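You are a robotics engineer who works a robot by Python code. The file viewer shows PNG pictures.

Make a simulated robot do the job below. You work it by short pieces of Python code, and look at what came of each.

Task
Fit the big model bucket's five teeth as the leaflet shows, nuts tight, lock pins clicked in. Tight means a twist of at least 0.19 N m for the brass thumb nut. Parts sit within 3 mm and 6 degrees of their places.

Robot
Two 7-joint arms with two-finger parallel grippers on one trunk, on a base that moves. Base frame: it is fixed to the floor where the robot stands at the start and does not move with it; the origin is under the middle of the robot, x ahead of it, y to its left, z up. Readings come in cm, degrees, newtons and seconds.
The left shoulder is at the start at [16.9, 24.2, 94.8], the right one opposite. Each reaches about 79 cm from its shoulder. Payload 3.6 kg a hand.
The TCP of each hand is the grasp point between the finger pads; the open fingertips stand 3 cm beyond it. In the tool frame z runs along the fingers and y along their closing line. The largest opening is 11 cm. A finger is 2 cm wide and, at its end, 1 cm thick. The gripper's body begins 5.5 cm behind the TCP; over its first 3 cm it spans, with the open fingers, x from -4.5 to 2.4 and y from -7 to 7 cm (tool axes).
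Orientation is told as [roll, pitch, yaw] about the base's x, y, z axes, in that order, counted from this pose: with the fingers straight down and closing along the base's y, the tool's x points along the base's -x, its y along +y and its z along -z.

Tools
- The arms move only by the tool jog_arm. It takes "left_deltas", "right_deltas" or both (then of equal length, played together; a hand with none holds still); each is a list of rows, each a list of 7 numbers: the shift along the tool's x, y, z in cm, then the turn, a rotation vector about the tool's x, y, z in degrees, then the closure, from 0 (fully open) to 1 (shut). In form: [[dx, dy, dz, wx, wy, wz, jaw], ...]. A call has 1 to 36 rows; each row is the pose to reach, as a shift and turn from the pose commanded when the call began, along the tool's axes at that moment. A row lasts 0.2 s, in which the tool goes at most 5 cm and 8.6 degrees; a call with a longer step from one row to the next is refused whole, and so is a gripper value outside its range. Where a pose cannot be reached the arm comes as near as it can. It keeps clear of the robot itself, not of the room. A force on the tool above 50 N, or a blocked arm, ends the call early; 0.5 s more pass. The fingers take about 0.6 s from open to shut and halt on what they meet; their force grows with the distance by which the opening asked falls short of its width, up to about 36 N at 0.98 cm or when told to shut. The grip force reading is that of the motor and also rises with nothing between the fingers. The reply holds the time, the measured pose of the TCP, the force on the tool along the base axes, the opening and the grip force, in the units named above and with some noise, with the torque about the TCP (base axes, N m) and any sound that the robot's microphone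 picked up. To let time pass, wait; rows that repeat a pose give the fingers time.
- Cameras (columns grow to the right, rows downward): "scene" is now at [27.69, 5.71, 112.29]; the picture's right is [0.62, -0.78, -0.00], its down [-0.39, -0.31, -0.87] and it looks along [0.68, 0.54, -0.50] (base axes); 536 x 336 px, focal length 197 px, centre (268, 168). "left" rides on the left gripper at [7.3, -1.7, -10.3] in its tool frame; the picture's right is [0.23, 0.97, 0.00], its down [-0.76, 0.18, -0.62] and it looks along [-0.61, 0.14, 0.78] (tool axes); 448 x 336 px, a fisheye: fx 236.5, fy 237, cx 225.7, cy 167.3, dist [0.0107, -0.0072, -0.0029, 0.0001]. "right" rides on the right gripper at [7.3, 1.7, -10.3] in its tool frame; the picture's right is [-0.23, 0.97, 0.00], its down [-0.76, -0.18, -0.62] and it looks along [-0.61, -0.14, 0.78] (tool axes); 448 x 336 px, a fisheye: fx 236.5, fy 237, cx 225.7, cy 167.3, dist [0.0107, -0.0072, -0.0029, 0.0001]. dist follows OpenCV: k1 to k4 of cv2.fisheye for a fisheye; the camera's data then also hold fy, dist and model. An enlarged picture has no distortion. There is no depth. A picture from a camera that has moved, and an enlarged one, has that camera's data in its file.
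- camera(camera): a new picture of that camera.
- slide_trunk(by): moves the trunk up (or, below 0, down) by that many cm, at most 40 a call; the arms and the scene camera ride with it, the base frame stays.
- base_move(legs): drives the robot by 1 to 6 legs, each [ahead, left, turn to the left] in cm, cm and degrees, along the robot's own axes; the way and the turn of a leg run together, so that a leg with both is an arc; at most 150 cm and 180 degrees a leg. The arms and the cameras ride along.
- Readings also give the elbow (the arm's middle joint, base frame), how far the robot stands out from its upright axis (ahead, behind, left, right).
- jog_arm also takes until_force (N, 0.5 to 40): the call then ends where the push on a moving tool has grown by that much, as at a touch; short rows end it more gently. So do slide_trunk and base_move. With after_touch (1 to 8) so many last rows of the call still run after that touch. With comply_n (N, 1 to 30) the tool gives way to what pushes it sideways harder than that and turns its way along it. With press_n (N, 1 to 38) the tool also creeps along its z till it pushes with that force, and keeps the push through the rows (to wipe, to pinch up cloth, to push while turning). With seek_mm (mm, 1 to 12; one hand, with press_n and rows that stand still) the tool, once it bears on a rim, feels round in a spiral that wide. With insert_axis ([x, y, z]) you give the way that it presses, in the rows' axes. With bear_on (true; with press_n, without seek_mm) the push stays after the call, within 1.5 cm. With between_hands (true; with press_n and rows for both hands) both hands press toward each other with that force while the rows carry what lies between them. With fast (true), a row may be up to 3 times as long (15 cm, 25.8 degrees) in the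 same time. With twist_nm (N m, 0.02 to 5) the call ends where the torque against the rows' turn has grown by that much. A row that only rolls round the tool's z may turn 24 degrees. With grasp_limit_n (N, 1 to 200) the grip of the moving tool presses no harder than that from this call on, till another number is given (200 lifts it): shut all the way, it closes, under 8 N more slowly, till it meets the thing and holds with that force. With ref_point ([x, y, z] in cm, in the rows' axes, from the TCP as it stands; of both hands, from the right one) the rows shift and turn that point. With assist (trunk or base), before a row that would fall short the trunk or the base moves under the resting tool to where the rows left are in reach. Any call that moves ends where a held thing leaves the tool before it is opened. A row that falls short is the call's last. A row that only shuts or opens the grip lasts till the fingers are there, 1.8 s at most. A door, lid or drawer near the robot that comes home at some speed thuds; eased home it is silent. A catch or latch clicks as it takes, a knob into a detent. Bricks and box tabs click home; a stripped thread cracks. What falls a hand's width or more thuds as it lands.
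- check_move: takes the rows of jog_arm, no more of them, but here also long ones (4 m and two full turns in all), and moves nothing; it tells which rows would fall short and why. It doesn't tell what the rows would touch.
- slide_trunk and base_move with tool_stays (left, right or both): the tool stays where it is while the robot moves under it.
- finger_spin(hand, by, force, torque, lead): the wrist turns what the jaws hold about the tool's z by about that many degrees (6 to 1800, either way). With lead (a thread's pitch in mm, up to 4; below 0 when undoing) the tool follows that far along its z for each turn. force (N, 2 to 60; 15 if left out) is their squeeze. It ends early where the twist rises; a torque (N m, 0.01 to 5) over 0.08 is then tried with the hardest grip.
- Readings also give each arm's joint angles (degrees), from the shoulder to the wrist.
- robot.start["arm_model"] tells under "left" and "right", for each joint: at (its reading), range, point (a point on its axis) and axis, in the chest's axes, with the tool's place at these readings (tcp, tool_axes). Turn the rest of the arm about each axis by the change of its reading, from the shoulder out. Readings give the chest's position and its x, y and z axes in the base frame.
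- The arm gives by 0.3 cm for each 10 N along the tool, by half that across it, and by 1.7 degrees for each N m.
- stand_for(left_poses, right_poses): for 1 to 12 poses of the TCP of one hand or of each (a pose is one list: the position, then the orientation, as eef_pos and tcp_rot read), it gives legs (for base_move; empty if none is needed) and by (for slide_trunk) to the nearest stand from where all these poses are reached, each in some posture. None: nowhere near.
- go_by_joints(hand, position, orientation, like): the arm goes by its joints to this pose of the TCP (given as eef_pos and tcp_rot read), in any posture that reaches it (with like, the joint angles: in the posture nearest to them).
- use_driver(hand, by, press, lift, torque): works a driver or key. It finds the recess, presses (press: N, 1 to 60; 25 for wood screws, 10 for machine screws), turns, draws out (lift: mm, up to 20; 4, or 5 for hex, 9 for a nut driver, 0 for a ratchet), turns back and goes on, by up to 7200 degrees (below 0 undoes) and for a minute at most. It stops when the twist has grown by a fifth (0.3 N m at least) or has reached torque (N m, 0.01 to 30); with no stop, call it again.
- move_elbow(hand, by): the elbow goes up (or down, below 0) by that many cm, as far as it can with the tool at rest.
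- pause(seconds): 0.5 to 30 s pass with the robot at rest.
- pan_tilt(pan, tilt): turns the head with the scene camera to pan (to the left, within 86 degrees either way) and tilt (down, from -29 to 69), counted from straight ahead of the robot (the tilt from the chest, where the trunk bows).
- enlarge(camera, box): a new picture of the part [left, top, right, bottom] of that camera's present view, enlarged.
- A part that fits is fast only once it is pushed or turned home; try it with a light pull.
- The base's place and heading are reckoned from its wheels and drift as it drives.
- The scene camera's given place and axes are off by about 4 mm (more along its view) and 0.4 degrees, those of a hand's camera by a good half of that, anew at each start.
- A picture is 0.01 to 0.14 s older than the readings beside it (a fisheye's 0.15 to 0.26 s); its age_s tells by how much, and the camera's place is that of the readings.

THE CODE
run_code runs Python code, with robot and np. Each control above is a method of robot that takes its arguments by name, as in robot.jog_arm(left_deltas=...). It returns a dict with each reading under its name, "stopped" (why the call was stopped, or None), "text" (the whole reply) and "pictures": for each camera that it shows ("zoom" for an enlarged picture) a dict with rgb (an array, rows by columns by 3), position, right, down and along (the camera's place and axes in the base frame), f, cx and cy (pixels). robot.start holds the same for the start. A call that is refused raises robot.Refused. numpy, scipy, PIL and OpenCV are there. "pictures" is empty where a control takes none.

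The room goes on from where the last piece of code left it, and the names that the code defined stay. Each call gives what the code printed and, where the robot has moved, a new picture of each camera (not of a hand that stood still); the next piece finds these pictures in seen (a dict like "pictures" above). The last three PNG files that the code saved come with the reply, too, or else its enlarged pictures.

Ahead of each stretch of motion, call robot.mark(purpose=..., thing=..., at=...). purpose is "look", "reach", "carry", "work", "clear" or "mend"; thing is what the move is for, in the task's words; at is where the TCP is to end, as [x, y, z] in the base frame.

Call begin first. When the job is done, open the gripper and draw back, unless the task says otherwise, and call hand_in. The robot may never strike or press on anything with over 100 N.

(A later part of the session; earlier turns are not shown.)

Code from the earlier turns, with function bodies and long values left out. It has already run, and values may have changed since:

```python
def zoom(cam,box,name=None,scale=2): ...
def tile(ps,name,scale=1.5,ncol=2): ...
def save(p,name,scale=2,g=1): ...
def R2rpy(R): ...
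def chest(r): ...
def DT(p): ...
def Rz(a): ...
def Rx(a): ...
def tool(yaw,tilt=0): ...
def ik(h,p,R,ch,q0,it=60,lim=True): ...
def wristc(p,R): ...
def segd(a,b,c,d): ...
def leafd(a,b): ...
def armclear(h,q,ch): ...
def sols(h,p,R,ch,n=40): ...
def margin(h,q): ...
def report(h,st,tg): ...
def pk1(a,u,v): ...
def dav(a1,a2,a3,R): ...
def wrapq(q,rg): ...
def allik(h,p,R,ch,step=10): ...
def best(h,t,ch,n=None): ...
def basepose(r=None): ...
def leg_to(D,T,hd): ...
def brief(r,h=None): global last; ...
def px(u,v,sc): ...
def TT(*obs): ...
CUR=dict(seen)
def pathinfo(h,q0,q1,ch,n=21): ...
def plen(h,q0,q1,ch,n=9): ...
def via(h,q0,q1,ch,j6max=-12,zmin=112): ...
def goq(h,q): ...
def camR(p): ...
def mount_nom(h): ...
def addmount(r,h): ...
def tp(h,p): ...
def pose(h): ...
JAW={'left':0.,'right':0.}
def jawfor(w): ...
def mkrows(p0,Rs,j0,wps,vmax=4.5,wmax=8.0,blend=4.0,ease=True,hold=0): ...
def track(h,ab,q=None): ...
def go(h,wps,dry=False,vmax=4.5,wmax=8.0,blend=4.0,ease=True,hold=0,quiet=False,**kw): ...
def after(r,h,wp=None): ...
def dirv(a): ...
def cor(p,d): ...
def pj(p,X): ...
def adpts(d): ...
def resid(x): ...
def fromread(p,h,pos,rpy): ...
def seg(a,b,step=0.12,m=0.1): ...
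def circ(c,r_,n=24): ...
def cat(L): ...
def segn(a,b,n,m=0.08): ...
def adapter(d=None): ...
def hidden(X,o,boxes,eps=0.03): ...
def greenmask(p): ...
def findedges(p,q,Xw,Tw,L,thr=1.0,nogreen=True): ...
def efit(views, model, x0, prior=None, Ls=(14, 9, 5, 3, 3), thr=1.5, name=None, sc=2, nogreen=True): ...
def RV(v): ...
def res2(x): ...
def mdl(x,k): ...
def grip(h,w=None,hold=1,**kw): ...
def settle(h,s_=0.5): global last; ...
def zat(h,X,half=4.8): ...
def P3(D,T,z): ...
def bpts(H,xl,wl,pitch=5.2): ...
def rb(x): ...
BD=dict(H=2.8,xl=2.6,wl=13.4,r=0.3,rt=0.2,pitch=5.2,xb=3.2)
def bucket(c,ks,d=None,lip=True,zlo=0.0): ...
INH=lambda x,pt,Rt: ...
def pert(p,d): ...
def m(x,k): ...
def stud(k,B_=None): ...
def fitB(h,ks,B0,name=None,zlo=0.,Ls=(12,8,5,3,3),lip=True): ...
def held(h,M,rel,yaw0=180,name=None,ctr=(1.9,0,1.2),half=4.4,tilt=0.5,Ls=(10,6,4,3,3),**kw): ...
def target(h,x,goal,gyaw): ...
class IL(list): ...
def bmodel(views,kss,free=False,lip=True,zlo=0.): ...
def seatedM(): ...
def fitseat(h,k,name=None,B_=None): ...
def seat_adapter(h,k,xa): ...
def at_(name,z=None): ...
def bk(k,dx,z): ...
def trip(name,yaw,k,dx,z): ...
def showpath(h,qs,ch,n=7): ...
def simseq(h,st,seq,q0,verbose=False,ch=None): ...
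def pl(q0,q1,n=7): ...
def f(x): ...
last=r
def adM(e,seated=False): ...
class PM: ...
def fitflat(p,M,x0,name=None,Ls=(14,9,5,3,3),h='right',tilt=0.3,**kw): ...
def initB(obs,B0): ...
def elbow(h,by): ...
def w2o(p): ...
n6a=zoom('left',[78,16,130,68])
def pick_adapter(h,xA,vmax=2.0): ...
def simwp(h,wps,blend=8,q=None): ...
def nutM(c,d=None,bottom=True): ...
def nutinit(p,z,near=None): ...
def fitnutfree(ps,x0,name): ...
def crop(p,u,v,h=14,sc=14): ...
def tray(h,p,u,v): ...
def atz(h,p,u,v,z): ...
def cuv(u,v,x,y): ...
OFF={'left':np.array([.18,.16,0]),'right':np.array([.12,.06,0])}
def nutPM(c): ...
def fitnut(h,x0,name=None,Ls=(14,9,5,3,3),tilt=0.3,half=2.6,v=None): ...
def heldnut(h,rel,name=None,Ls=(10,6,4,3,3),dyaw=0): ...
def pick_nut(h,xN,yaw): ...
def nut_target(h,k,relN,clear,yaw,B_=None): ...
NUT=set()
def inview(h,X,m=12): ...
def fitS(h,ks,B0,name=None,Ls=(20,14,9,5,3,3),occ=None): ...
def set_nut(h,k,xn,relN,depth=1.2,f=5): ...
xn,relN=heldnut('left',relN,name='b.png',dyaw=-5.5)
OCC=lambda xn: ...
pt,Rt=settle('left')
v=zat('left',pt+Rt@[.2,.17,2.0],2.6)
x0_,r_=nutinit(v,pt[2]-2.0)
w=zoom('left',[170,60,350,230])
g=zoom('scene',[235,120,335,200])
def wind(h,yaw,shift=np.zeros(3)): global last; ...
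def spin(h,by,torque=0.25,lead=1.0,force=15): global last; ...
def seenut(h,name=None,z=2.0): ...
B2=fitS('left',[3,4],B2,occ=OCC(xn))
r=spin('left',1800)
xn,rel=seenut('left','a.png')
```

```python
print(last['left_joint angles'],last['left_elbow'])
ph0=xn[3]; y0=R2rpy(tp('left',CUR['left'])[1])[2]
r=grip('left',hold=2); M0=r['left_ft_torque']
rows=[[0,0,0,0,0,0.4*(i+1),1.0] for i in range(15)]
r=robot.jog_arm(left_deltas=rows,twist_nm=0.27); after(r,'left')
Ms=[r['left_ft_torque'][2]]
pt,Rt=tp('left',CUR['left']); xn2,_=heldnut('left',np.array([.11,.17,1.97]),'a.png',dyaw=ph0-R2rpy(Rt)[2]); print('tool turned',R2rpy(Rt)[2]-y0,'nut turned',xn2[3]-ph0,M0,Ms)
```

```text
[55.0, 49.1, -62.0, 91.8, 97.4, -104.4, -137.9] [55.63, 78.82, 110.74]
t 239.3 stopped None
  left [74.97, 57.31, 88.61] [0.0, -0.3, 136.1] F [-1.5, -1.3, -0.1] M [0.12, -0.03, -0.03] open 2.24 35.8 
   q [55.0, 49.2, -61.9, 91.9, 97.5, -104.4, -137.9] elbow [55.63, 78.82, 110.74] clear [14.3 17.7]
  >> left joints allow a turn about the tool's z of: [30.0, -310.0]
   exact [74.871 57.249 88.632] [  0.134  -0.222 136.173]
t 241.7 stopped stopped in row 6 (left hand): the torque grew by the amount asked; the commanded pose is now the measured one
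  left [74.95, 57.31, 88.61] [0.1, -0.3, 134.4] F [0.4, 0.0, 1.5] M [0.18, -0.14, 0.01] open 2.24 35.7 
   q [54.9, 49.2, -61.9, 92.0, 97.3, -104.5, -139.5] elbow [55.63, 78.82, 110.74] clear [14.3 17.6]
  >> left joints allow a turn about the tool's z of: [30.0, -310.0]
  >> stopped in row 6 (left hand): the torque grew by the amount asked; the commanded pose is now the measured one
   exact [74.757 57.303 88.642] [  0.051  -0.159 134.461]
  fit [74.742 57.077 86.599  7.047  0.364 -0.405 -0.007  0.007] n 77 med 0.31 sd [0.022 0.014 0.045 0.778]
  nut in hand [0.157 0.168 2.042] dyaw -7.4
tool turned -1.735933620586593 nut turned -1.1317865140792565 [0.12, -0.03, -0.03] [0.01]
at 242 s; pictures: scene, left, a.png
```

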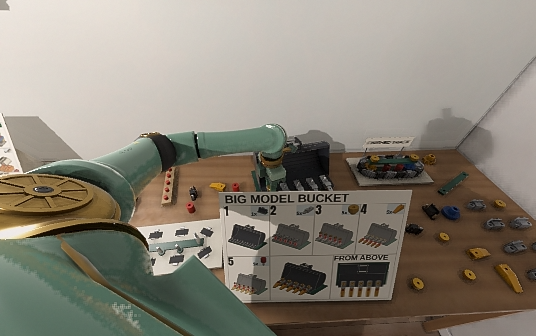

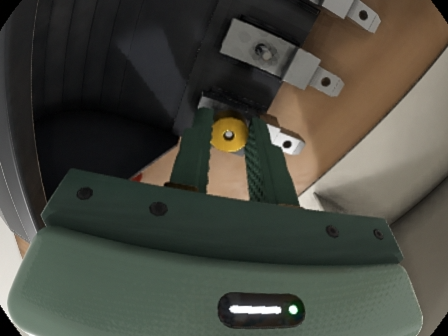

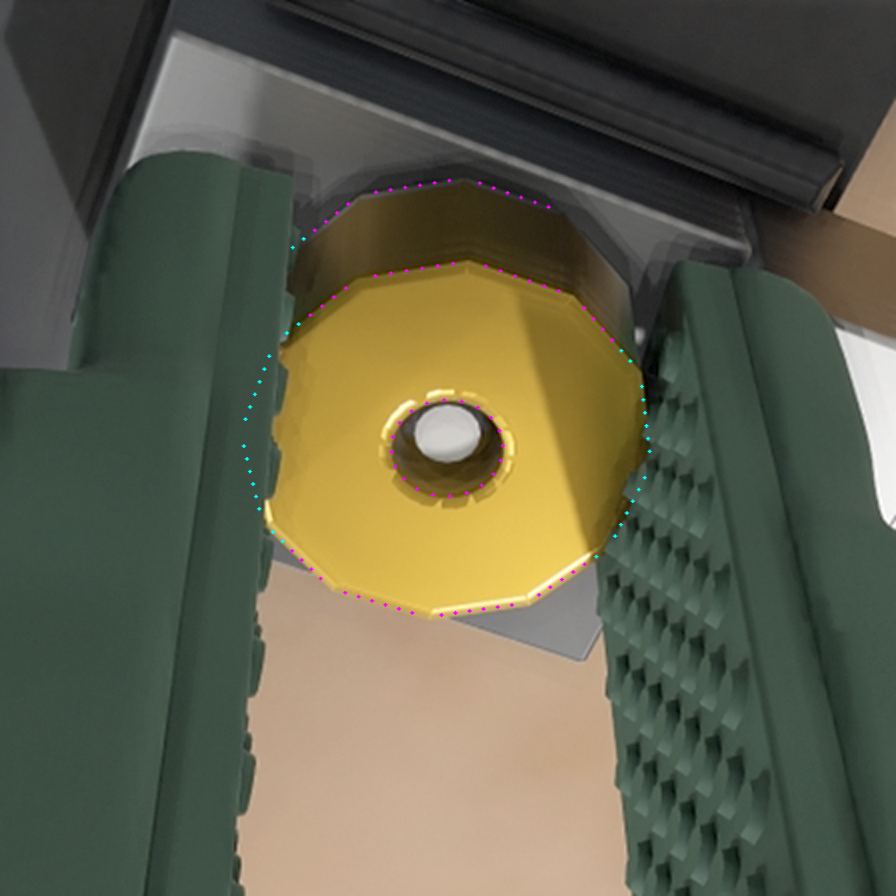

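```python
NUT.add(4); NH=1.8
robot.mark(purpose='clear',thing='brass thumb nut',at=list((pt+[0,0,7]).round(1)))
r=grip('left',3.8); pt,Rt=pose('left')
xN=fitnut('left',nutinit(n6a,81.8)[0],v=n6a,name='a.png'); print(DT(xN))
def simfull(h,wps,q=None,p0=None,Rs=None,blend=8):
    if p0 is None: p0,Rs=tp(h,CUR[h])
    rows,ab=mkrows(p0,Rs,0,[(w[0],w[1],0) for w in wps],4.5,8,blend); q=np.array(last[h+'_joint angles']) if q is None else q; ch=chest(last); Q=[];okk=True
    for p,R in ab: q,ok=ik(h,p,R,ch,q); Q.append(q); okk&=ok
    Q=np.array(Q); return Q,okk,min(margin(h,q) for q in Q),min(armclear(h,q,ch)[0] for q in Q),np.abs(Q[:,5]).min()
g6=np.r_[xN[:2],83.8]
for yaw in (-68,-38,-8,22,52):
    ya=-226
    wpo=[(pt+[0,0,8],tool(ya)),(P3(38,42,97),tool(ya+(yaw-ya)*.35)),(P3(28,68,97),tool(ya+(yaw-ya)*.7)),(g6+[0,0,8],tool(yaw)),(g6,tool(yaw))]
    Q,okk,mg,cl,j6=simfull('left',wpo); print(yaw,len(Q),okk,round(mg),round(cl),round(j6),Q[-1].round())
    t=nut_target('left',3,relN,1.0,60)
    for mid in ((42,66,93),(30,72,93),(36,78,93)):
        Q2,okk,mg,cl,j6=simfull('left',[(g6+[0,0,8],tool(yaw)),(P3(*mid),tool((yaw+60)/2)),(P3(41,42,94.5),tool(50)),(t[0]+[0,0,2.5],t[1]),t],Q[-1],g6,tool(yaw)); print('    back',mid,len(Q2),okk,round(mg),round(cl),round(j6),Q2[-1].round())
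```

```text
t 242.2 stopped None
  left [74.97, 57.28, 88.56] [0.1, -0.3, 134.4] F [-0.6, 0.6, -0.4] M [0.01, 0.02, -0.01] open 3.82 0.1 
   q [54.9, 49.1, -61.9, 91.9, 97.3, -104.5, -139.5] elbow [55.37, 78.38, 110.52] clear [14.2 17.6]
  >> left joints allow a turn about the tool's z of: [30.0, -310.0]
   exact [74.774 57.271 88.607] [  0.041  -0.2   134.451]
  fit [27.092 91.5   81.383 21.053  0.34   0.14   0.039  0.007] n 110 med 0.40 sd [0.009 0.034 0.064 0.925]
[ 6.923 71.917]
-68 25 True 0 15 16 [  73.  136. -147.  117.   65.  -21.  -54.]
    back (42, 66, 93) 24 True 5 10 13 [  52.   36.  -46.   84.   96. -122.  150.]
    back (30, 72, 93) 25 False 0 20 10 [-66. 147.  34.  84. 129. -53. 127.]
    back (36, 78, 93) 25 False 0 20 10 [-66. 147.  34.  84. 129. -53. 127.]
-38 29 True 0 15 14 [  72.  136. -147.  117.   65.  -21.  -23.]
    back (42, 66, 93) 22 True 5 10 12 [  53.   37.  -47.   84.   97. -121.  149.]
    back (30, 72, 93) 23 False 0 20 8 [-66. 147.  34.  84. 129. -53. 127.]
    back (36, 78, 93) 24 True 5 9 11 [  49.   34.  -41.   84.   95. -126.  150.]
-8 33 True 0 15 12 [  72.  136. -147.  117.   64.  -21.    7.]
    back (42, 66, 93) 22 True 5 11 11 [  54.   37.  -50.   84.   97. -119.  149.]
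    back (30, 72, 93) 21 False 0 20 9 [-66. 147.  34.  84. 129. -53. 127.]
    back (36, 78, 93) 23 True 5 10 10 [  53.   37.  -47.   84.   96. -121.  149.]
22 36 True 0 15 9 [  72.  135. -147.  117.   64.  -21.   37.]
    back (42, 66, 93) 22 True 5 11 9 [  55.   38.  -52.   84.   98. -117.  149.]
    back (30, 72, 93) 21 True 5 10 10 [  51.   35.  -43.   84.   96. -124.  150.]
    back (36, 78, 93) 23 True 5 11 10 [  56.   39.  -54.   84.   98. -116.  149.]
52 40 True 12 15 3 [  25.  106. -131.  117.  110.   26.   22.]
    back (42, 66, 93) 22 True 18 11 1 [  54.   38.  -50.   84.   97. -119.  149.]
    back (30, 72, 93) 21 True 15 11 9 [  54.   37.  -49.   84.   97. -119.  149.]
    back (36, 78, 93) 23 True 13 12 13 [  60.   41.  -60.   84.   99. -111.  148.]
at 242 s; pictures: scene, left, a.png
```

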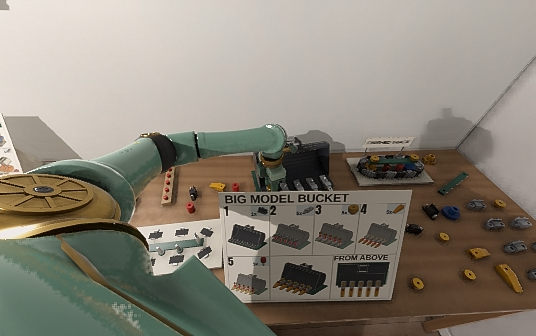

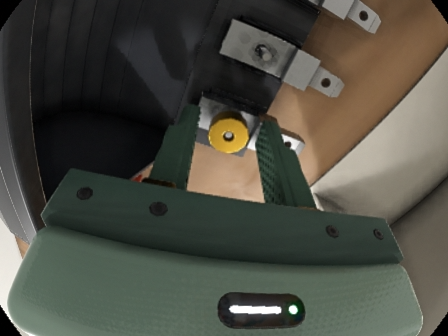

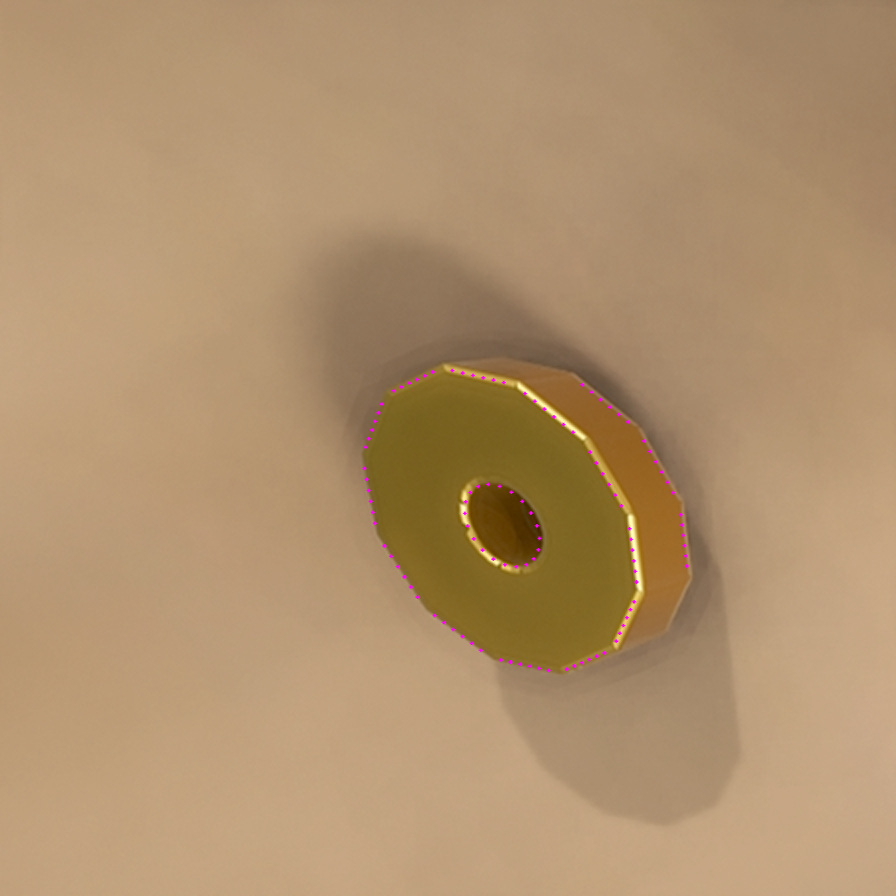

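```python
xN=np.array([27.0,91.7,81.8,21.0]); yaw=-39; ya=-225.5
Rg=tool(yaw); gp=xN[:3]-Rg@OFF['left']
wp=[(pt+[0,0,8],tool(ya),jawfor(3.8)),(P3(38,42,97),tool(ya+(yaw-ya)*.35),jawfor(4.2)),(P3(28,68,96),tool(ya+(yaw-ya)*.7),jawfor(4.2)),([gp[0],gp[1],92],Rg,jawfor(4.2)),([gp[0],gp[1],87.4],Rg,jawfor(4.2))]
go('left',wp,dry=True,blend=7)
robot.mark(purpose='reach',thing='brass thumb nut',at=[gp[0],gp[1],83.8])
r=go('left',wp,blend=7); pt,Rt=settle('left')
xN,rel=seenut('left','a.png',z=5.6)
```

```text
plan: rows 28 min clear [14.8 17.5] min margin 7 q end [  62.  137. -140.  122.   68.  -18.  -27.]
   left hand would fall short: row 26, 27, 28 (row 26: joint 1, 7 at its end (1 is at the shoulder); short by 0.2 cm and 23.0 degrees; another posture of the arm reaches the last pose; with assist the robot looks for a place from which the rows are in reach)
t 248.2 stopped None
  left [27.25, 91.36, 87.31] [0.3, -0.3, -39.0] F [-0.1, -1.4, 0.2] M [0.0, -0.01, 0.03] open 4.18 0.1 
   q [62.3, 137.0, -140.4, 121.5, 68.2, -17.6, -26.8] elbow [20.26, 89.63, 134.29] clear [27.7 37.8]
  >> left joints allow a turn about the tool's z of: [310.0, -210.0]
   exact [27.222 91.459 87.218] [  0.301  -0.23  -38.955] err [ 0.134  0.048 -0.182] [ 0.09  -0.368  0.046]
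  fit [26.955 91.92  81.774 21.198 -0.06   0.046 -0.005  0.002] n 109 med 0.12 sd [0.01  0.005 0.025 0.534]
  nut rel [0.478 0.194 5.434] phase 21.2
at 249 s; pictures: scene, left, a.png
```

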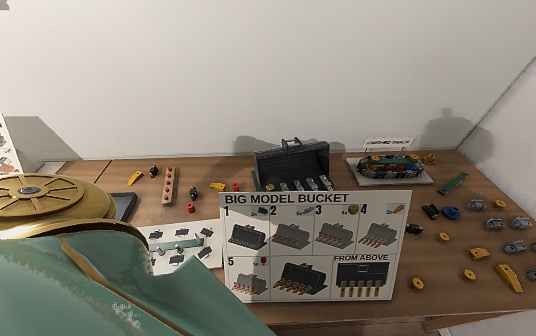

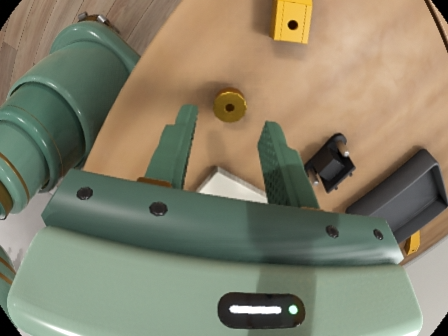

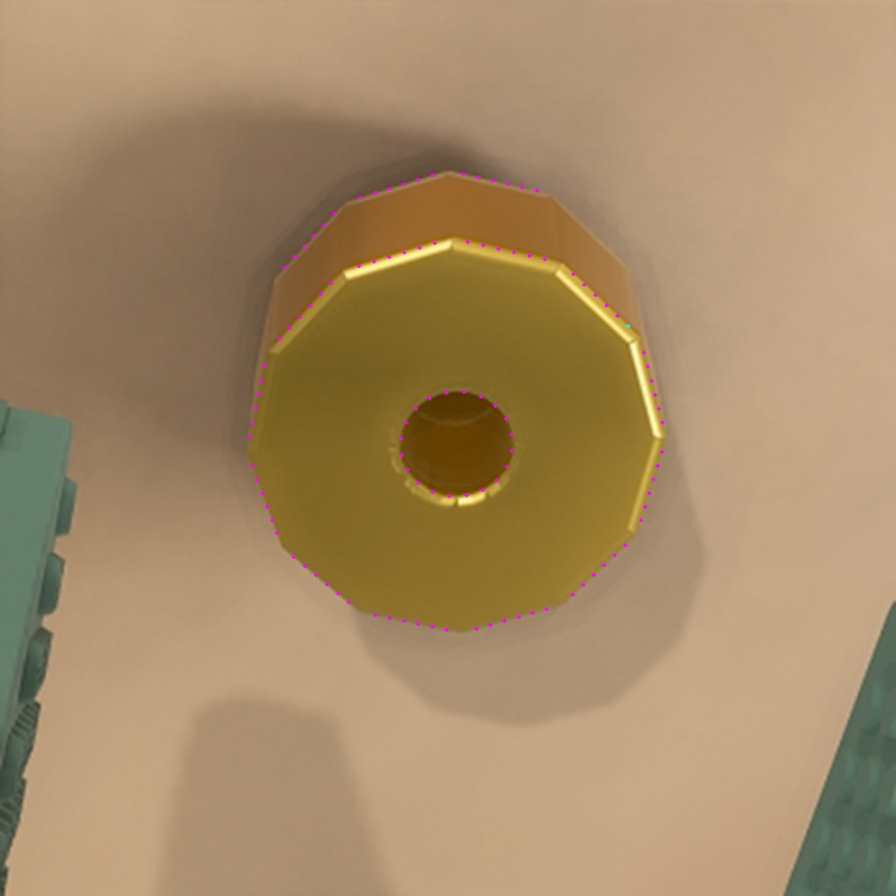

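```python
t5c=zoom('left',[262,0,322,55])
def pick_nut(h,xN,yaw,zg=2.05):
    Rg=tool(yaw); gp=xN[:3]-Rg@(OFF[h]+[0,0,zg])
    r=go(h,[(gp,Rg)],vmax=2.0); pt,Rt=tp(h,CUR[h])
    x=fitnut(h,xN,'b.png',Ls=(30,20,14,9,5,3,3)); rel=Rt.T@(x[:3]-pt); print('  before grip',rel)
    assert np.linalg.norm(rel[:2]-OFF[h][:2])<0.5
    if abs(rel[0]-OFF[h][0])>0.13 or abs(rel[2]-zg)>0.2:
        r=go(h,[(x[:3]-Rt@(OFF[h]+[0,0,zg]),Rt)]); pt,Rt=tp(h,CUR[h]); x=fitnut(h,x,'b.png',Ls=(20,14,9,5,3,3)); rel=Rt.T@(x[:3]-pt); print('  before grip',rel)
    r=grip(h,hold=2); assert 2.1<r[h+'_opening']<2.6
    return seenut(h,'c.png',z=rel[2])
xn,relN=pick_nut('left',xN,-39)
pt,Rt=pose('left'); B=np.array([80.58,48.75,83.58,35.6])
tgt=nut_target('left',3,relN,1.0,68)
wp=[(pt+[0,0,8],Rt),(P3(40,72,93),tool(5)),(P3(41,42,94.5),tool(45))]
rows=go('left',wp,dry=True,blend=8)
```

```text
t 249.6 stopped None
  left [27.13, 91.62, 83.9] [-0.3, 0.0, -38.9] F [0.2, -0.2, -0.4] M [-0.01, -0.03, 0.03] open 4.18 0.0 
   q [71.6, 135.5, -146.4, 116.8, 65.8, -20.8, -24.8] elbow [19.4, 90.64, 130.84] clear [27.8 37.9]
  >> left joints allow a turn about the tool's z of: [300.0, -210.0]
   exact [27.159 91.548 84.007] [ -0.102  -0.078 -38.881] err [ 0.117 -0.082  0.183] [-0.128  0.003  0.119]
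  fit [26.894 91.93  81.713 21.22   0.01   0.196 -0.025  0.   ] n 107 med 0.24 sd [0.012 0.006 0.023 0.576]
  before grip [0.449 0.135 2.293]
t 250.1 stopped None
  left [26.94, 91.66, 83.78] [-0.2, 0.1, -39.0] F [0.5, 0.2, -0.4] M [0.01, -0.02, -0.01] open 4.18 0.0 
   q [72.9, 136.5, -146.6, 116.2, 67.7, -21.9, -27.2] elbow [18.9, 90.01, 130.35] clear [27.7 38.2]
  >> left joints allow a turn about the tool's z of: [140.0, -210.0]
   exact [26.991 91.717 83.739] [ -0.192  -0.032 -38.91 ] err [ 0.009  0.071 -0.025] [-0.042  0.092 -0.029]
  fit [26.958 92.041 81.746 21.052 -0.078  0.14  -0.024  0.   ] n 106 med 0.21 sd [0.012 0.006 0.023 0.57 ]
  before grip [0.23  0.238 1.992]
t 250.9 stopped None
  left [26.96, 91.69, 83.68] [-0.2, 0.2, -39.0] F [0.1, 0.7, 0.5] M [0.0, -0.03, 0.01] open 2.23 35.6 
   q [73.0, 136.6, -146.7, 116.3, 67.5, -22.0, -27.1] elbow [18.81, 90.23, 130.62] clear [27.7 38.1]
  >> left joints allow a turn about the tool's z of: [140.0, -210.0]
   exact [26.833 91.725 83.691] [ -0.227   0.1   -39.013]
  fit [26.824 91.932 81.807 14.325 -0.07   0.106 -0.017  0.   ] n 80 med 0.34 sd [0.018 0.009 0.033 0.761]
  nut rel [0.133 0.163 1.883] phase 14.3
  plan: rows 17 min clear [24.1 23.6] min margin 4 q end [ 24.  82. -32. 101. 108. -94. 105.]
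   every row is in reach
at 251 s; pictures: scene, left, b.png, c.png
```

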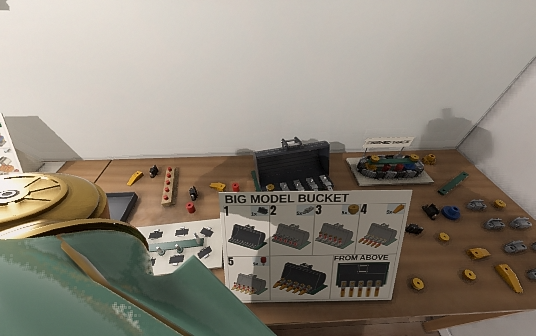

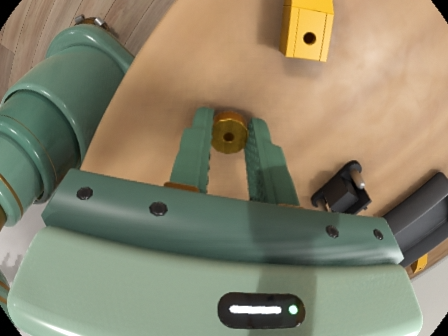

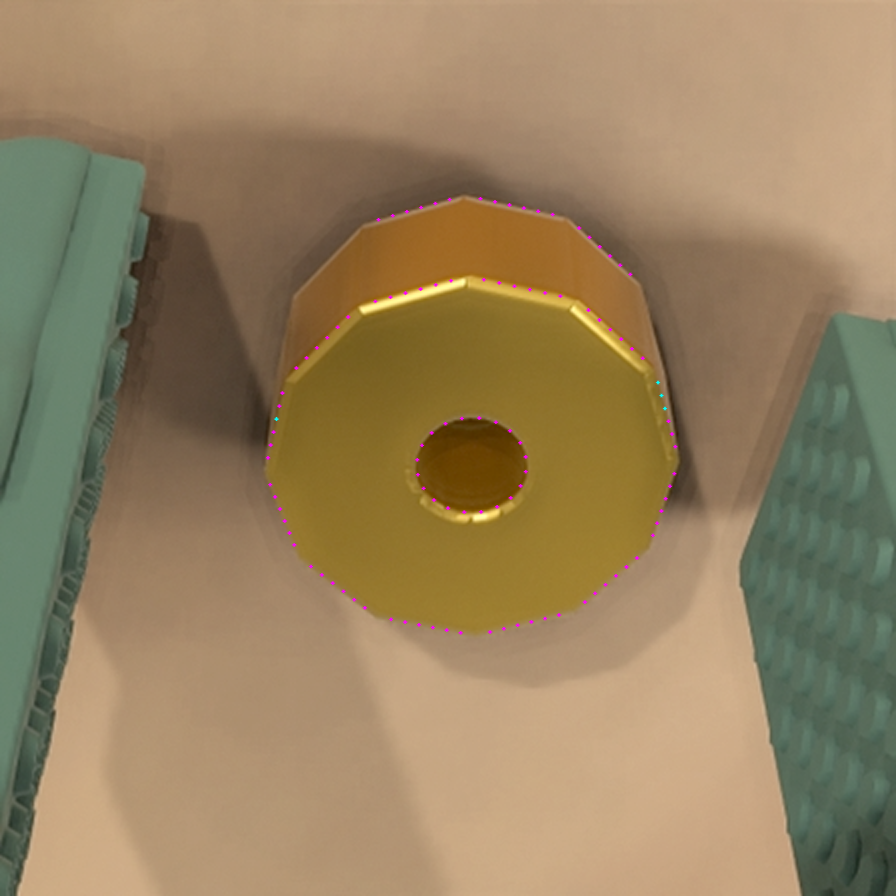

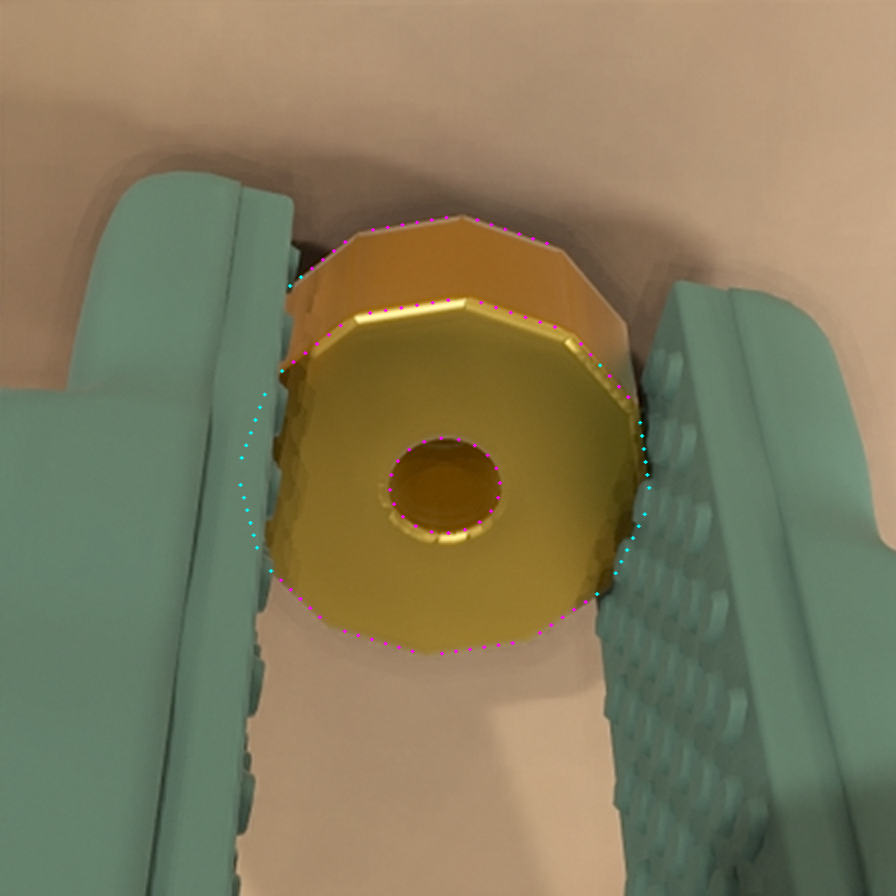

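```python
def safe(h,wps,minclear=9.5,**kw):
    kk={k:v for k,v in kw.items() if k in ('vmax','wmax','blend','ease','hold')}
    p0,Rs=pose(h); w2=[(w[0],w[1],w[2] if len(w)>2 else JAW[h]) for w in wps]; rows,ab=mkrows(p0,Rs,JAW[h],w2,**kk)
    q=np.array(last[h+'_joint angles']); ch=chest(last); cl=[]
    for p,R in ab: q,ok=ik(h,p,R,ch,q); cl.append(armclear(h,q,ch))
    txt=robot.check_move(**{h+'_deltas':rows})['text']; print('  plan',len(rows),'rows, clear',np.min(cl,0).round(1),'q end',q.round(),txt)
    assert 'every row is in reach' in txt and np.min(cl,0)[0]>minclear
    return go(h,wps,**kw)
robot.mark(purpose='carry',thing='brass thumb nut',at=list((tgt[0]-[0,0,2.2]).round(1)))
r=safe('left',wp,blend=8)
if last['left_joint angles'][0]<75: r=elbow('left',3.5)
wp=[(P3(37,25,95),tool(60)),(tgt[0]+[0,0,2.5],tgt[1]),tgt]
r=safe('left',wp); settle('left')
xn,relN=seenut('left','b.png',z=1.9)
ims=IL(); B=fitS('left',[1,2,3,4],B,ims,occ=OCC(xn)); tile(ims,'a.png',1,3)
print(stud(3)-xn[:3])
```

```text
plan 17 rows, clear [24.1 23.6] q end [ 24.  82. -32. 101. 108. -94. 105.] every row is in reach
t 254.9 stopped None
  left [70.56, 78.73, 94.5] [0.0, 0.0, 44.8] F [-0.4, 0.3, -0.9] M [-0.04, -0.01, 0.0] open 2.23 35.9 
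   q [21.5, 81.6, -28.3, 101.2, 108.3, -95.3, 105.1] elbow [44.98, 91.02, 119.32] clear [24.2 23.6]
  >> left joints allow a turn about the tool's z of: [280.0, -60.0]
   exact [70.486 78.497 94.536] [ 0.125  0.058 44.919] err [-0.045  0.013  0.036] [ 0.047  0.13  -0.081]
t 256.4 stopped None
  left [70.59, 78.68, 94.5] [-0.1, 0.0, 44.8] F [-1.1, -0.1, -0.1] M [-0.03, -0.02, -0.01] open 2.23 36.5 
   q [62.6, 85.2, -74.9, 100.9, 109.2, -86.8, 102.6] elbow [46.07, 90.9, 122.05] clear [24.4 23.6]
   exact [70.508 78.448 94.535] [ 0.035  0.045 44.927]
  plan 8 rows, clear [14.5 18.5] q end [ 71.  44. -78.  84. 103. -99. 154.] every row is in reach
t 258.4 stopped None
  left [78.07, 53.3, 91.04] [-0.2, -0.2, 68.2] F [-0.4, 0.4, -0.8] M [-0.01, 0.0, 0.04] open 2.23 36.4 
   q [75.1, 44.5, -84.1, 84.3, 104.9, -95.8, 153.6] elbow [60.1, 75.41, 115.92] clear [15.3 18.9]
  >> left joints allow a turn about the tool's z of: [330.0, -20.0]
   exact [77.945 53.261 91.137] [ 0.013 -0.132 68.157] err [0.214 0.188 0.104] [ 0.128 -0.037  0.157]
  fit [77.735 53.148 89.301  1.126  0.186  0.053 -0.019  0.004] n 74 med 0.09 sd [0.004 0.019 0.032 0.721]
  nut rel [0.178 0.157 1.835] phase 1.1
  stations [2, 3, 4] [80.642 48.734 83.5   35.475 -0.128 -0.648] n 487 med 0.32 sd [0.01  0.01  0.021 0.115] offs [ 0.02  0.03  0.45 -0.   -0.05  0.18  0.01 -0.    0.17]
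[-0.135 -0.147 -5.802]
at 259 s; pictures: scene, left, b.png, a.png
```

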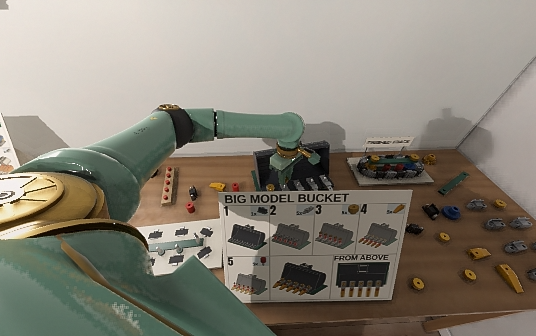

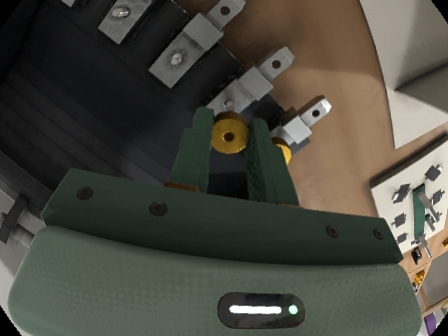

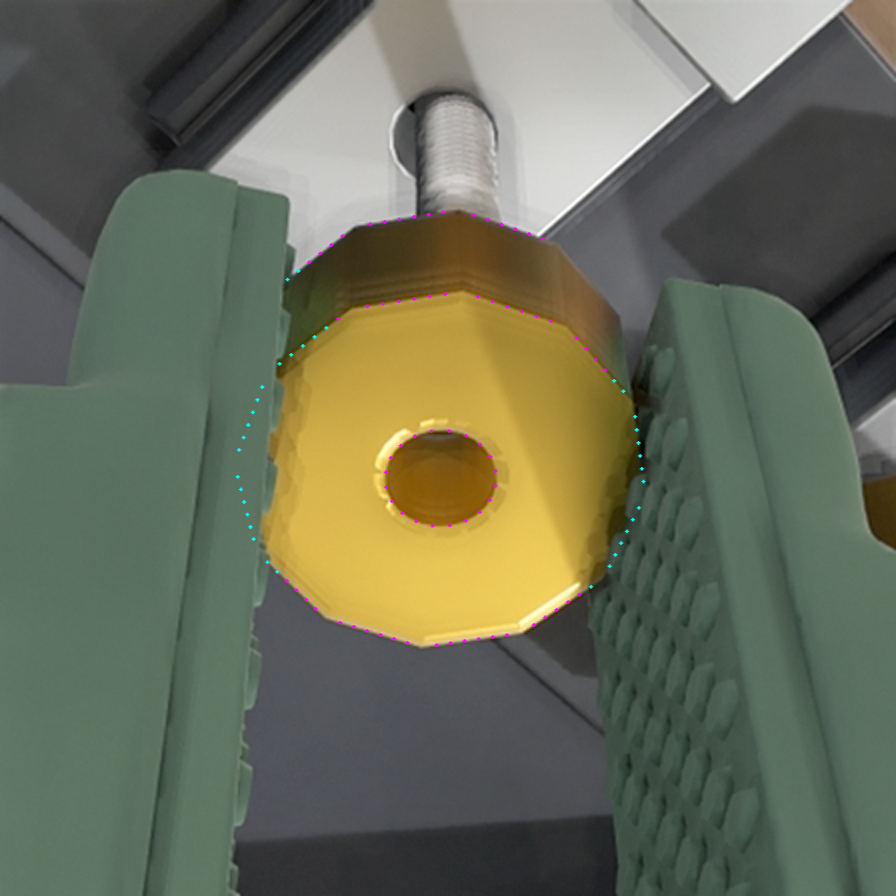

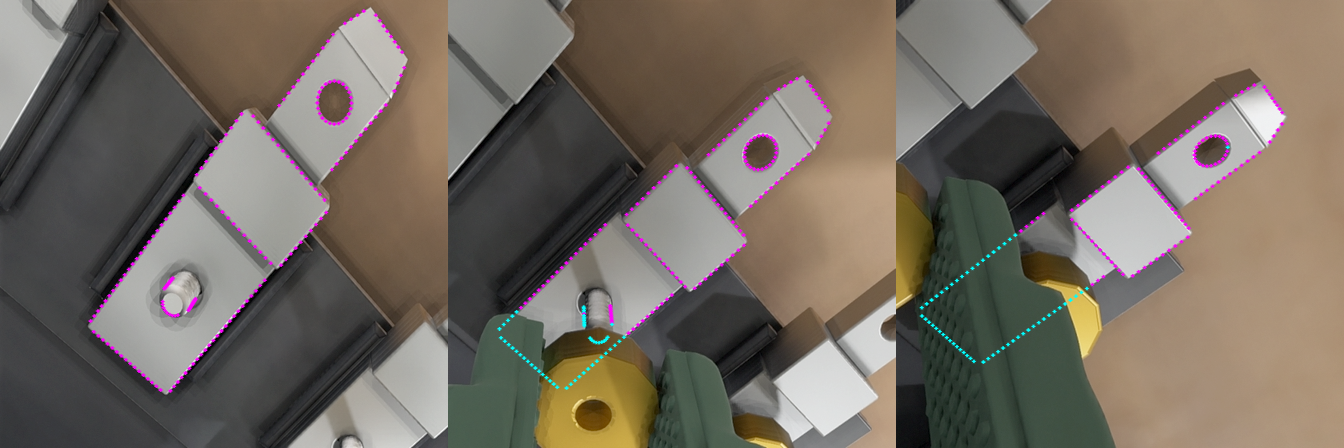

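```python
import inspect
print(NH,BD,OFF,relN,B)
r=set_nut('left',3,xn,relN,depth=1.35,f=4)
pt,Rt=settle('left'); print(last['left_wrist_force'],last['left_ft_torque'])
xn2,rel2=heldnut('left',relN,'a.png'); print('nut top above lip',xn2[2]-B[2], xn2[:2]-stud(3)[:2])
```

```text
1.8 {'H': 2.77, 'xl': 2.5, 'wl': 13.54, 'r': 0.302, 'rt': 0.21, 'pitch': 5.24, 'xb': 3.2} {'left': array([0.25, 0.17, 0.  ]), 'right': array([0.12, 0.06, 0.  ])} [0.178 0.157 1.835] [80.642 48.734 83.5   35.475]
  to go [-0.134 -0.143 -0.882]
t 261.6 stopped stopped in row 11 (left hand): the force on the tool changed by as much as was asked; the commanded pose now lies on the row's line, as far along as the tool got
  left [77.77, 53.07, 88.97] [-0.2, -0.3, 68.2] F [2.1, 2.1, -1.4] M [0.04, 0.01, -0.01] open 2.23 36.7 
   q [72.8, 43.3, -84.3, 82.7, 102.0, -93.0, 152.4] elbow [59.6, 74.7, 114.64] clear [14.4 18.5]
  >> left joints allow a turn about the tool's z of: [320.0, -20.0]
  >> stopped in row 11 (left hand): the force on the tool changed by as much as was asked; the commanded pose now lies on the row's line, as far along as the tool got
   exact [77.638 52.94  88.987] [-0.106 -0.238 68.11 ] err [-0.175 -0.168  0.432] [ 0.182 -0.187  0.005]
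[2.4, 1.5, -1.2] [0.03, -0.08, 0.0]
  fit [77.433 52.855 87.13  61.095  0.231 -0.172  0.003  0.006] n 78 med 0.05 sd [0.004 0.023 0.038 0.68 ]
  nut in hand [0.163 0.16  1.857] dyaw -7.0
nut top above lip 3.6305315223890915 [-0.168 -0.146]
at 262 s; pictures: scene, left, a.png
```

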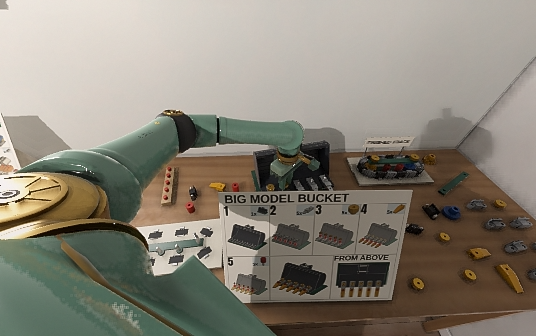

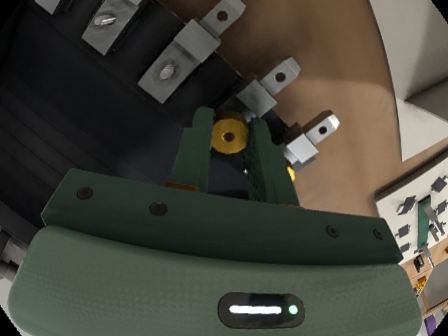

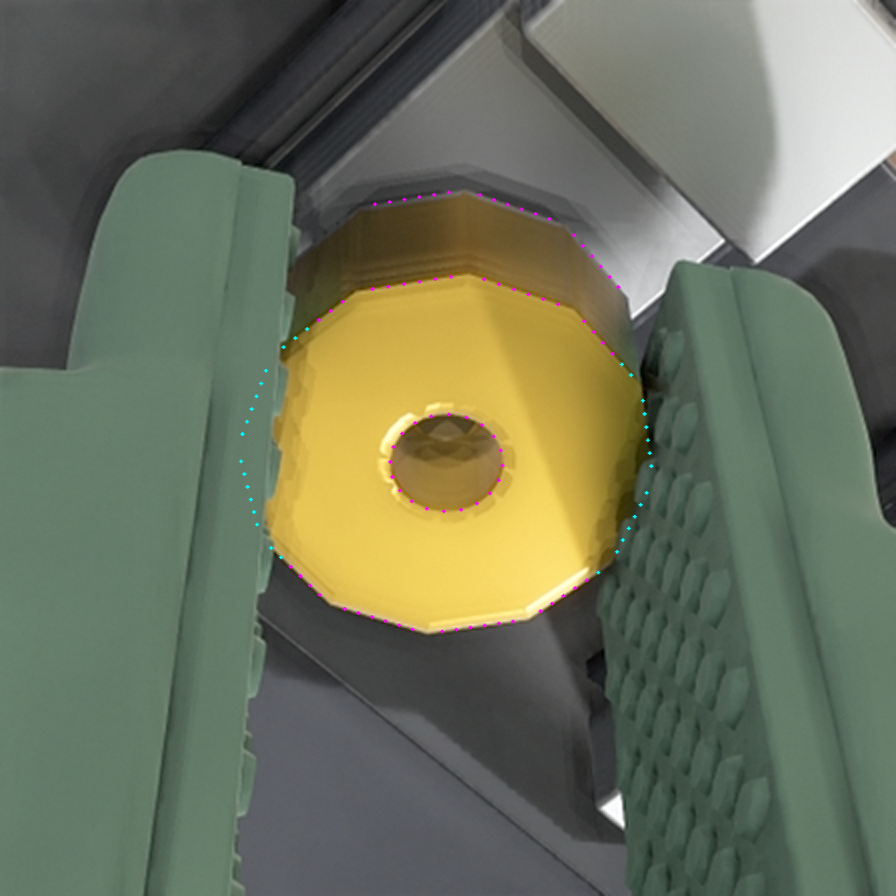

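```python
pt,Rt=pose('left')
s=Rt.T@np.array([0.09,0.06,0]); rows=[[*s,0,0,0,1.0]]+[[s[0],s[1],0.08*(i+1),0,0,0,1.0] for i in range(5)]
rows=[[float(x) for x in r_] for r_ in rows]
r=robot.jog_arm(left_deltas=rows,until_force=5); after(r,'left')
pt,Rt=settle('left'); print(last['left_wrist_force'],last['left_ft_torque'])
xn2,rel2=heldnut('left',relN,None); print('nut top above lip',xn2[2]-B[2], xn2[:2]-stud(3)[:2])
```

```text
t 263.6 stopped stopped in row 5 (left hand): the force on the tool changed by as much as was asked; the commanded pose now lies on the row's line, as far along as the tool got
  left [77.78, 53.07, 88.97] [-0.2, -0.2, 68.2] F [-0.3, 0.6, 1.1] M [0.01, -0.02, 0.03] open 2.23 35.8 
   q [72.7, 43.2, -84.3, 82.4, 102.2, -93.1, 152.2] elbow [60.13, 74.79, 114.76] clear [14.4 18.6]
  >> left joints allow a turn about the tool's z of: [320.0, -20.0]
  >> stopped in row 5 (left hand): the force on the tool changed by as much as was asked; the commanded pose now lies on the row's line, as far along as the tool got
   exact [77.646 52.936 88.993] [-0.044 -0.192 68.097]
[-0.3, 1.1, 1.4] [0.06, -0.02, -0.01]
  fit [77.438 52.849 87.135 61.106  0.222 -0.1    0.003  0.006] n 78 med 0.07 sd [0.004 0.023 0.038 0.682]
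  nut in hand [0.163 0.161 1.857] dyaw -7.0
nut top above lip 3.6356464419307457 [-0.163 -0.151]
at 264 s; pictures: scene, 586_zoom.png
```

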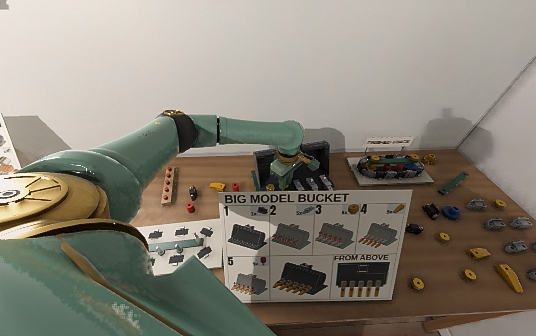

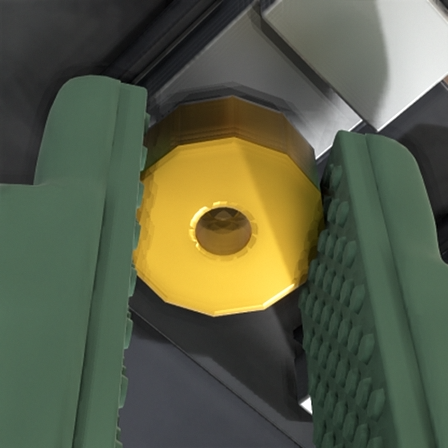

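```python
for rows in ([[0,0,0.007*(i+1),0,0,23.5*(i+1),1.0] for i in range(7)],):
    try: print(robot.check_move(left_deltas=rows)['text'])
    except Exception as e: print('refused',e)
print(last['text'])
```

```text
every row is in reach
t: 264.2
left_eef_pos: [77.78, 53.07, 88.97]
left_tcp_rot: [-0.2, -0.2, 68.2]
left_wrist_force: [-0.3, 1.1, 1.4]
left_mean force: [-1.31, 1.2, 1.04]
left_ft_torque: [0.06, -0.02, -0.01]
left_opening: 2.23
left_gripper_force: 36.7
left_joint angles: [72.7, 43.2, -84.3, 82.4, 102.2, -93.1, 152.2]
left_elbow: [60.13, 74.79, 114.76]
right_eef_pos: [16.75, -19.73, 93.51]
right_tcp_rot: [0.0, 0.1, -25.4]
right_wrist_force: [0.2, -0.2, -0.3]
right_mean force: [-0.27, -0.08, -0.19]
right_ft_torque: [-0.03, 0.01, 0.01]
right_opening: 4.25
right_gripper_force: 0.0
right_joint angles: [32.4, 122.2, -86.4, 113.4, 116.0, -36.1, 1.2]
right_elbow: [5.33, -9.06, 136.9]
trunk travel left (down, up): [-35.7, 40.6]
robot x, y, heading: [20.02, 41.14, -16.3]
stands out: [57.6, 29.3, 50.3, 65.3]
chest position: [23.87, 40.0, 124.42]
chest axes: [[0.9554, -0.2772, -0.1012], [0.2787, 0.9604, 0.0001], [0.0972, -0.0283, 0.9949]]
head pan, tilt: [37.9, 44.9]
at 264 s; pictures: scene
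```

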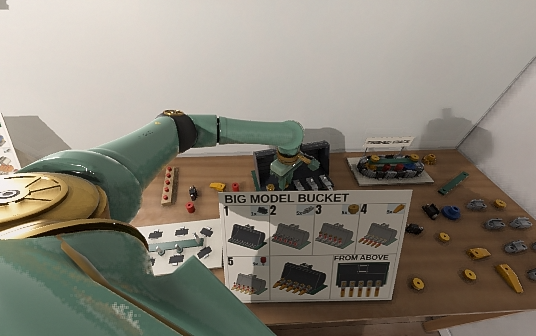

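```python
def jog(h,rows,**kw):
    global last
    rows=[[float(x) for x in r_] for r_ in rows]
    r=robot.jog_arm(**{h+'_deltas':rows},**kw); last=r
    if r['stopped'] is None: JAW[h]=rows[-1][6]
    return r
def short(r,h):
    print('  t',r['t'],'stop',r['stopped'],r[h+'_eef_pos'],r[h+'_tcp_rot'],'F',r[h+'_wrist_force'],'M',r[h+'_ft_torque'],'open',r[h+'_opening'],r[h+'_gripper_force'],'clear',np.round(armclear(h,r[h+'_joint angles'],chest(r)),1))
    known=('t:','left_','right_','trunk travel','robot x','stands out','chest','head pan','left joints allow','right joints allow')
    for line in r['text'].split('\n'):
        if not line.startswith(known): print('  >>',line)
robot.mark(purpose='work',thing='brass thumb nut',at=[77.8,53.1,88.9])
jc=jawfor(1.95)
rows=[[0,0,0.05+0.006*(i+1),0,0,160/7*(i+1),jc] for i in range(7)]
try:
    r=jog('left',rows,twist_nm=0.1); short(r,'left')
except robot.Refused as e: print('refused',e)
```

```text
t 266.1 stop None [77.87, 53.28, 88.85] [0.0, 0.3, -92.1] F [-2.2, 6.9, 2.1] M [0.19, 0.08, 0.02] open 2.26 12.3 clear [13.3 18.8]
at 266 s; pictures: scene, left
```

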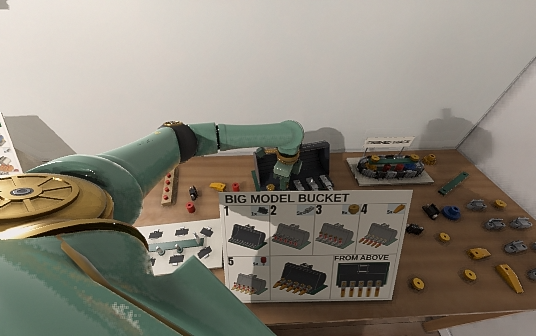

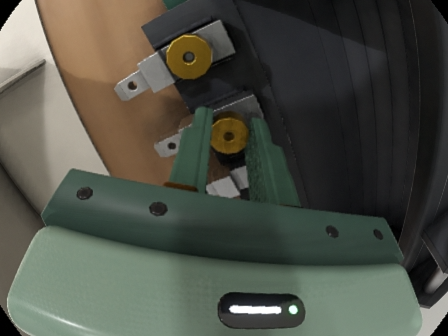

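```python
def strokerows(ang,s,jc,jo,back=None,z0=0.0):
    # from the end of a stroke: open, wind back, close, turn; s = shift (tool axes), returns rows & end turn
    back=ang if back is None else back
    n=int(np.ceil(back/24)); m=int(np.ceil(ang/24)); s=np.array(s,float); lead=0.1*ang/360
    rows=[[0,0,z0,0,0,0,jo]]
    rows+=[[*(s*(i+1)/n+[0,0,z0]),0,0,-back*(i+1)/n,jo] for i in range(n)]
    rows+=[[*(s+[0,0,z0]),0,0,-back,jc]]
    rows+=[[*(s+[0,0,z0+lead*(i+1)/m]),0,0,-back+ang*(i+1)/m,jc] for i in range(m)]
    return rows
def strokes(h,n,ang=168,shift=(0,0,0),wc=2.0,wo=3.2,**kw):
    pt,Rt=pose(h); s=Rt.T@np.array(shift,float); jc,jo=jawfor(wc),jawfor(wo)
    rows=strokerows(ang,s,jc,jo)
    if n==2:
        e=np.array(rows[-1][:3]); r2=np.array(strokerows(ang,np.zeros(3),jc,jo)); r2[:,:3]+=e; rows+=r2.tolist()
    r=jog(h,rows,**kw); short(r,h); return r
def nutz(h,k,name=None):
    pt,Rt=pose(h); x,rel=seenut(h,name,z=pt[2]-(B[2]+3.3)); print('  nut top above lip %.2f'%(x[2]-B[2]),'xy off',x[:2]-stud(k)[:2]); return x,rel
x,rel=nutz('left',3)
r=strokes('left',2,shift=(-0.02,0.05,0.12))
x,rel=nutz('left',3,'a.png')
```

```text
fit [77.979 53.44  87.015 -8.944 -0.16  -0.163 -0.025  0.001] n 78 med 0.17 sd [0.005 0.017 0.031 0.771]
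  nut rel [0.207 0.149 1.819] phase 21.1
  nut top above lip 3.52 xy off [0.378 0.439]
  t 275.0 stop None [77.83, 53.25, 88.88] [0.2, 0.1, -91.9] F [0.5, 3.8, 1.3] M [0.09, 0.0, -0.02] open 2.26 11.0 clear [13.1 18.7]
  fit [78.006 53.301 87.003  5.647 -0.175 -0.205 -0.041  0.001] n 79 med 0.21 sd [0.005 0.017 0.031 0.729]
  nut rel [0.292 0.155 1.9  ] phase 5.6
  nut top above lip 3.50 xy off [0.406 0.3  ]
at 275 s; pictures: scene, a.png
```

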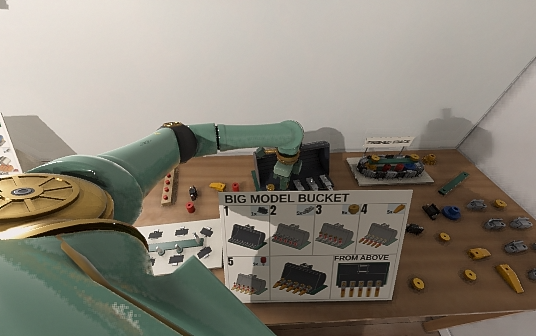

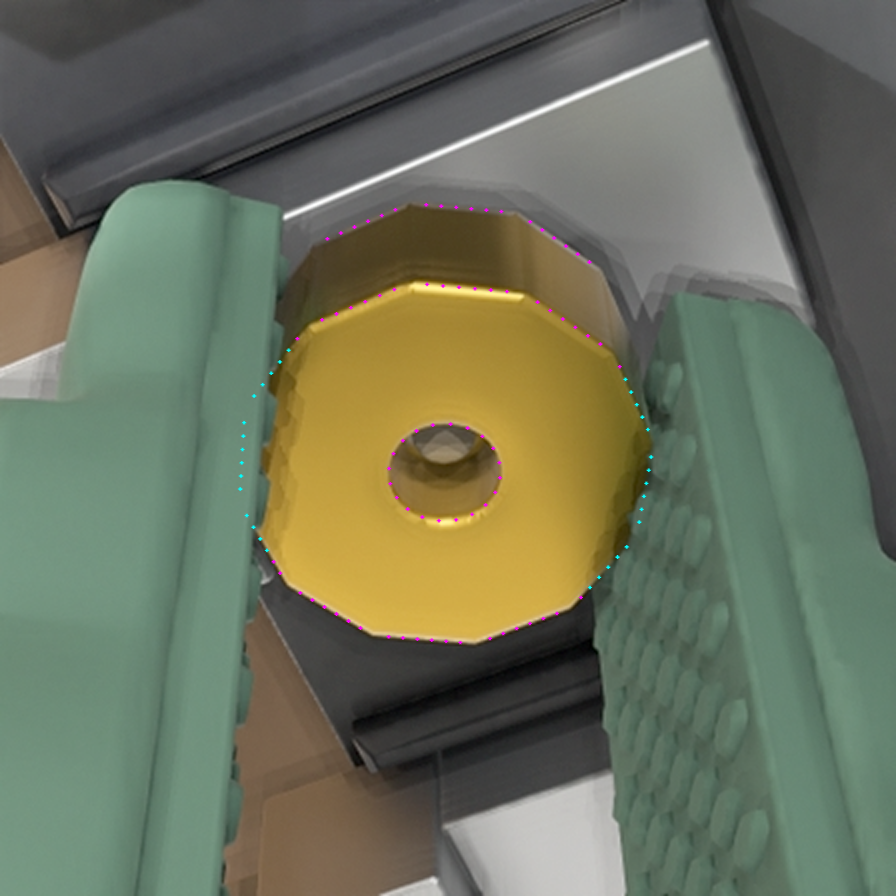

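```python
def nz(h,k,name=None):
    pt,Rt=pose(h); x,rel=seenut(h,name,z=min(2.4,max(1.7,pt[2]-(B[2]+3.3)))); z=last[h+'_eef_pos'][2]-rel[2]; print('  nut top (eef) %.2f'%z,'above lip %.2f'%(z-B[2])); return x,rel
r=strokes('left',2,shift=(0.0,0.04,0.08))
x,rel=nz('left',3)
r=strokes('left',2,shift=(0.0,0.0,0.05))
x,rel=nz('left',3,'a.png')
```

```text
t 284.3 stop None [77.8, 53.19, 88.7] [0.2, -0.2, -91.9] F [2.4, -1.9, 1.4] M [0.04, -0.03, 0.02] open 2.26 10.8 clear [12.9 18.7]
  fit [77.885 53.411 86.891 -9.328 -0.222 -0.118 -0.055  0.   ] n 81 med 0.27 sd [0.005 0.017 0.031 0.78 ]
  nut rel [0.427 0.152 1.945] phase 20.7
  nut top (eef) 86.75 above lip 3.26
  t 292.4 stop None [77.91, 53.24, 88.83] [-0.1, -0.2, -92.4] F [1.3, 3.1, -2.1] M [0.11, 0.06, 0.0] open 2.26 11.0 clear [12.9 18.8]
  fit [77.864 53.53  86.688  6.094 -0.225 -0.202 -0.043  0.001] n 79 med 0.30 sd [0.005 0.018 0.031 0.762]
  nut rel [0.231 0.15  2.018] phase 6.1
  nut top (eef) 86.81 above lip 3.31
at 292 s; pictures: scene, a.png
```

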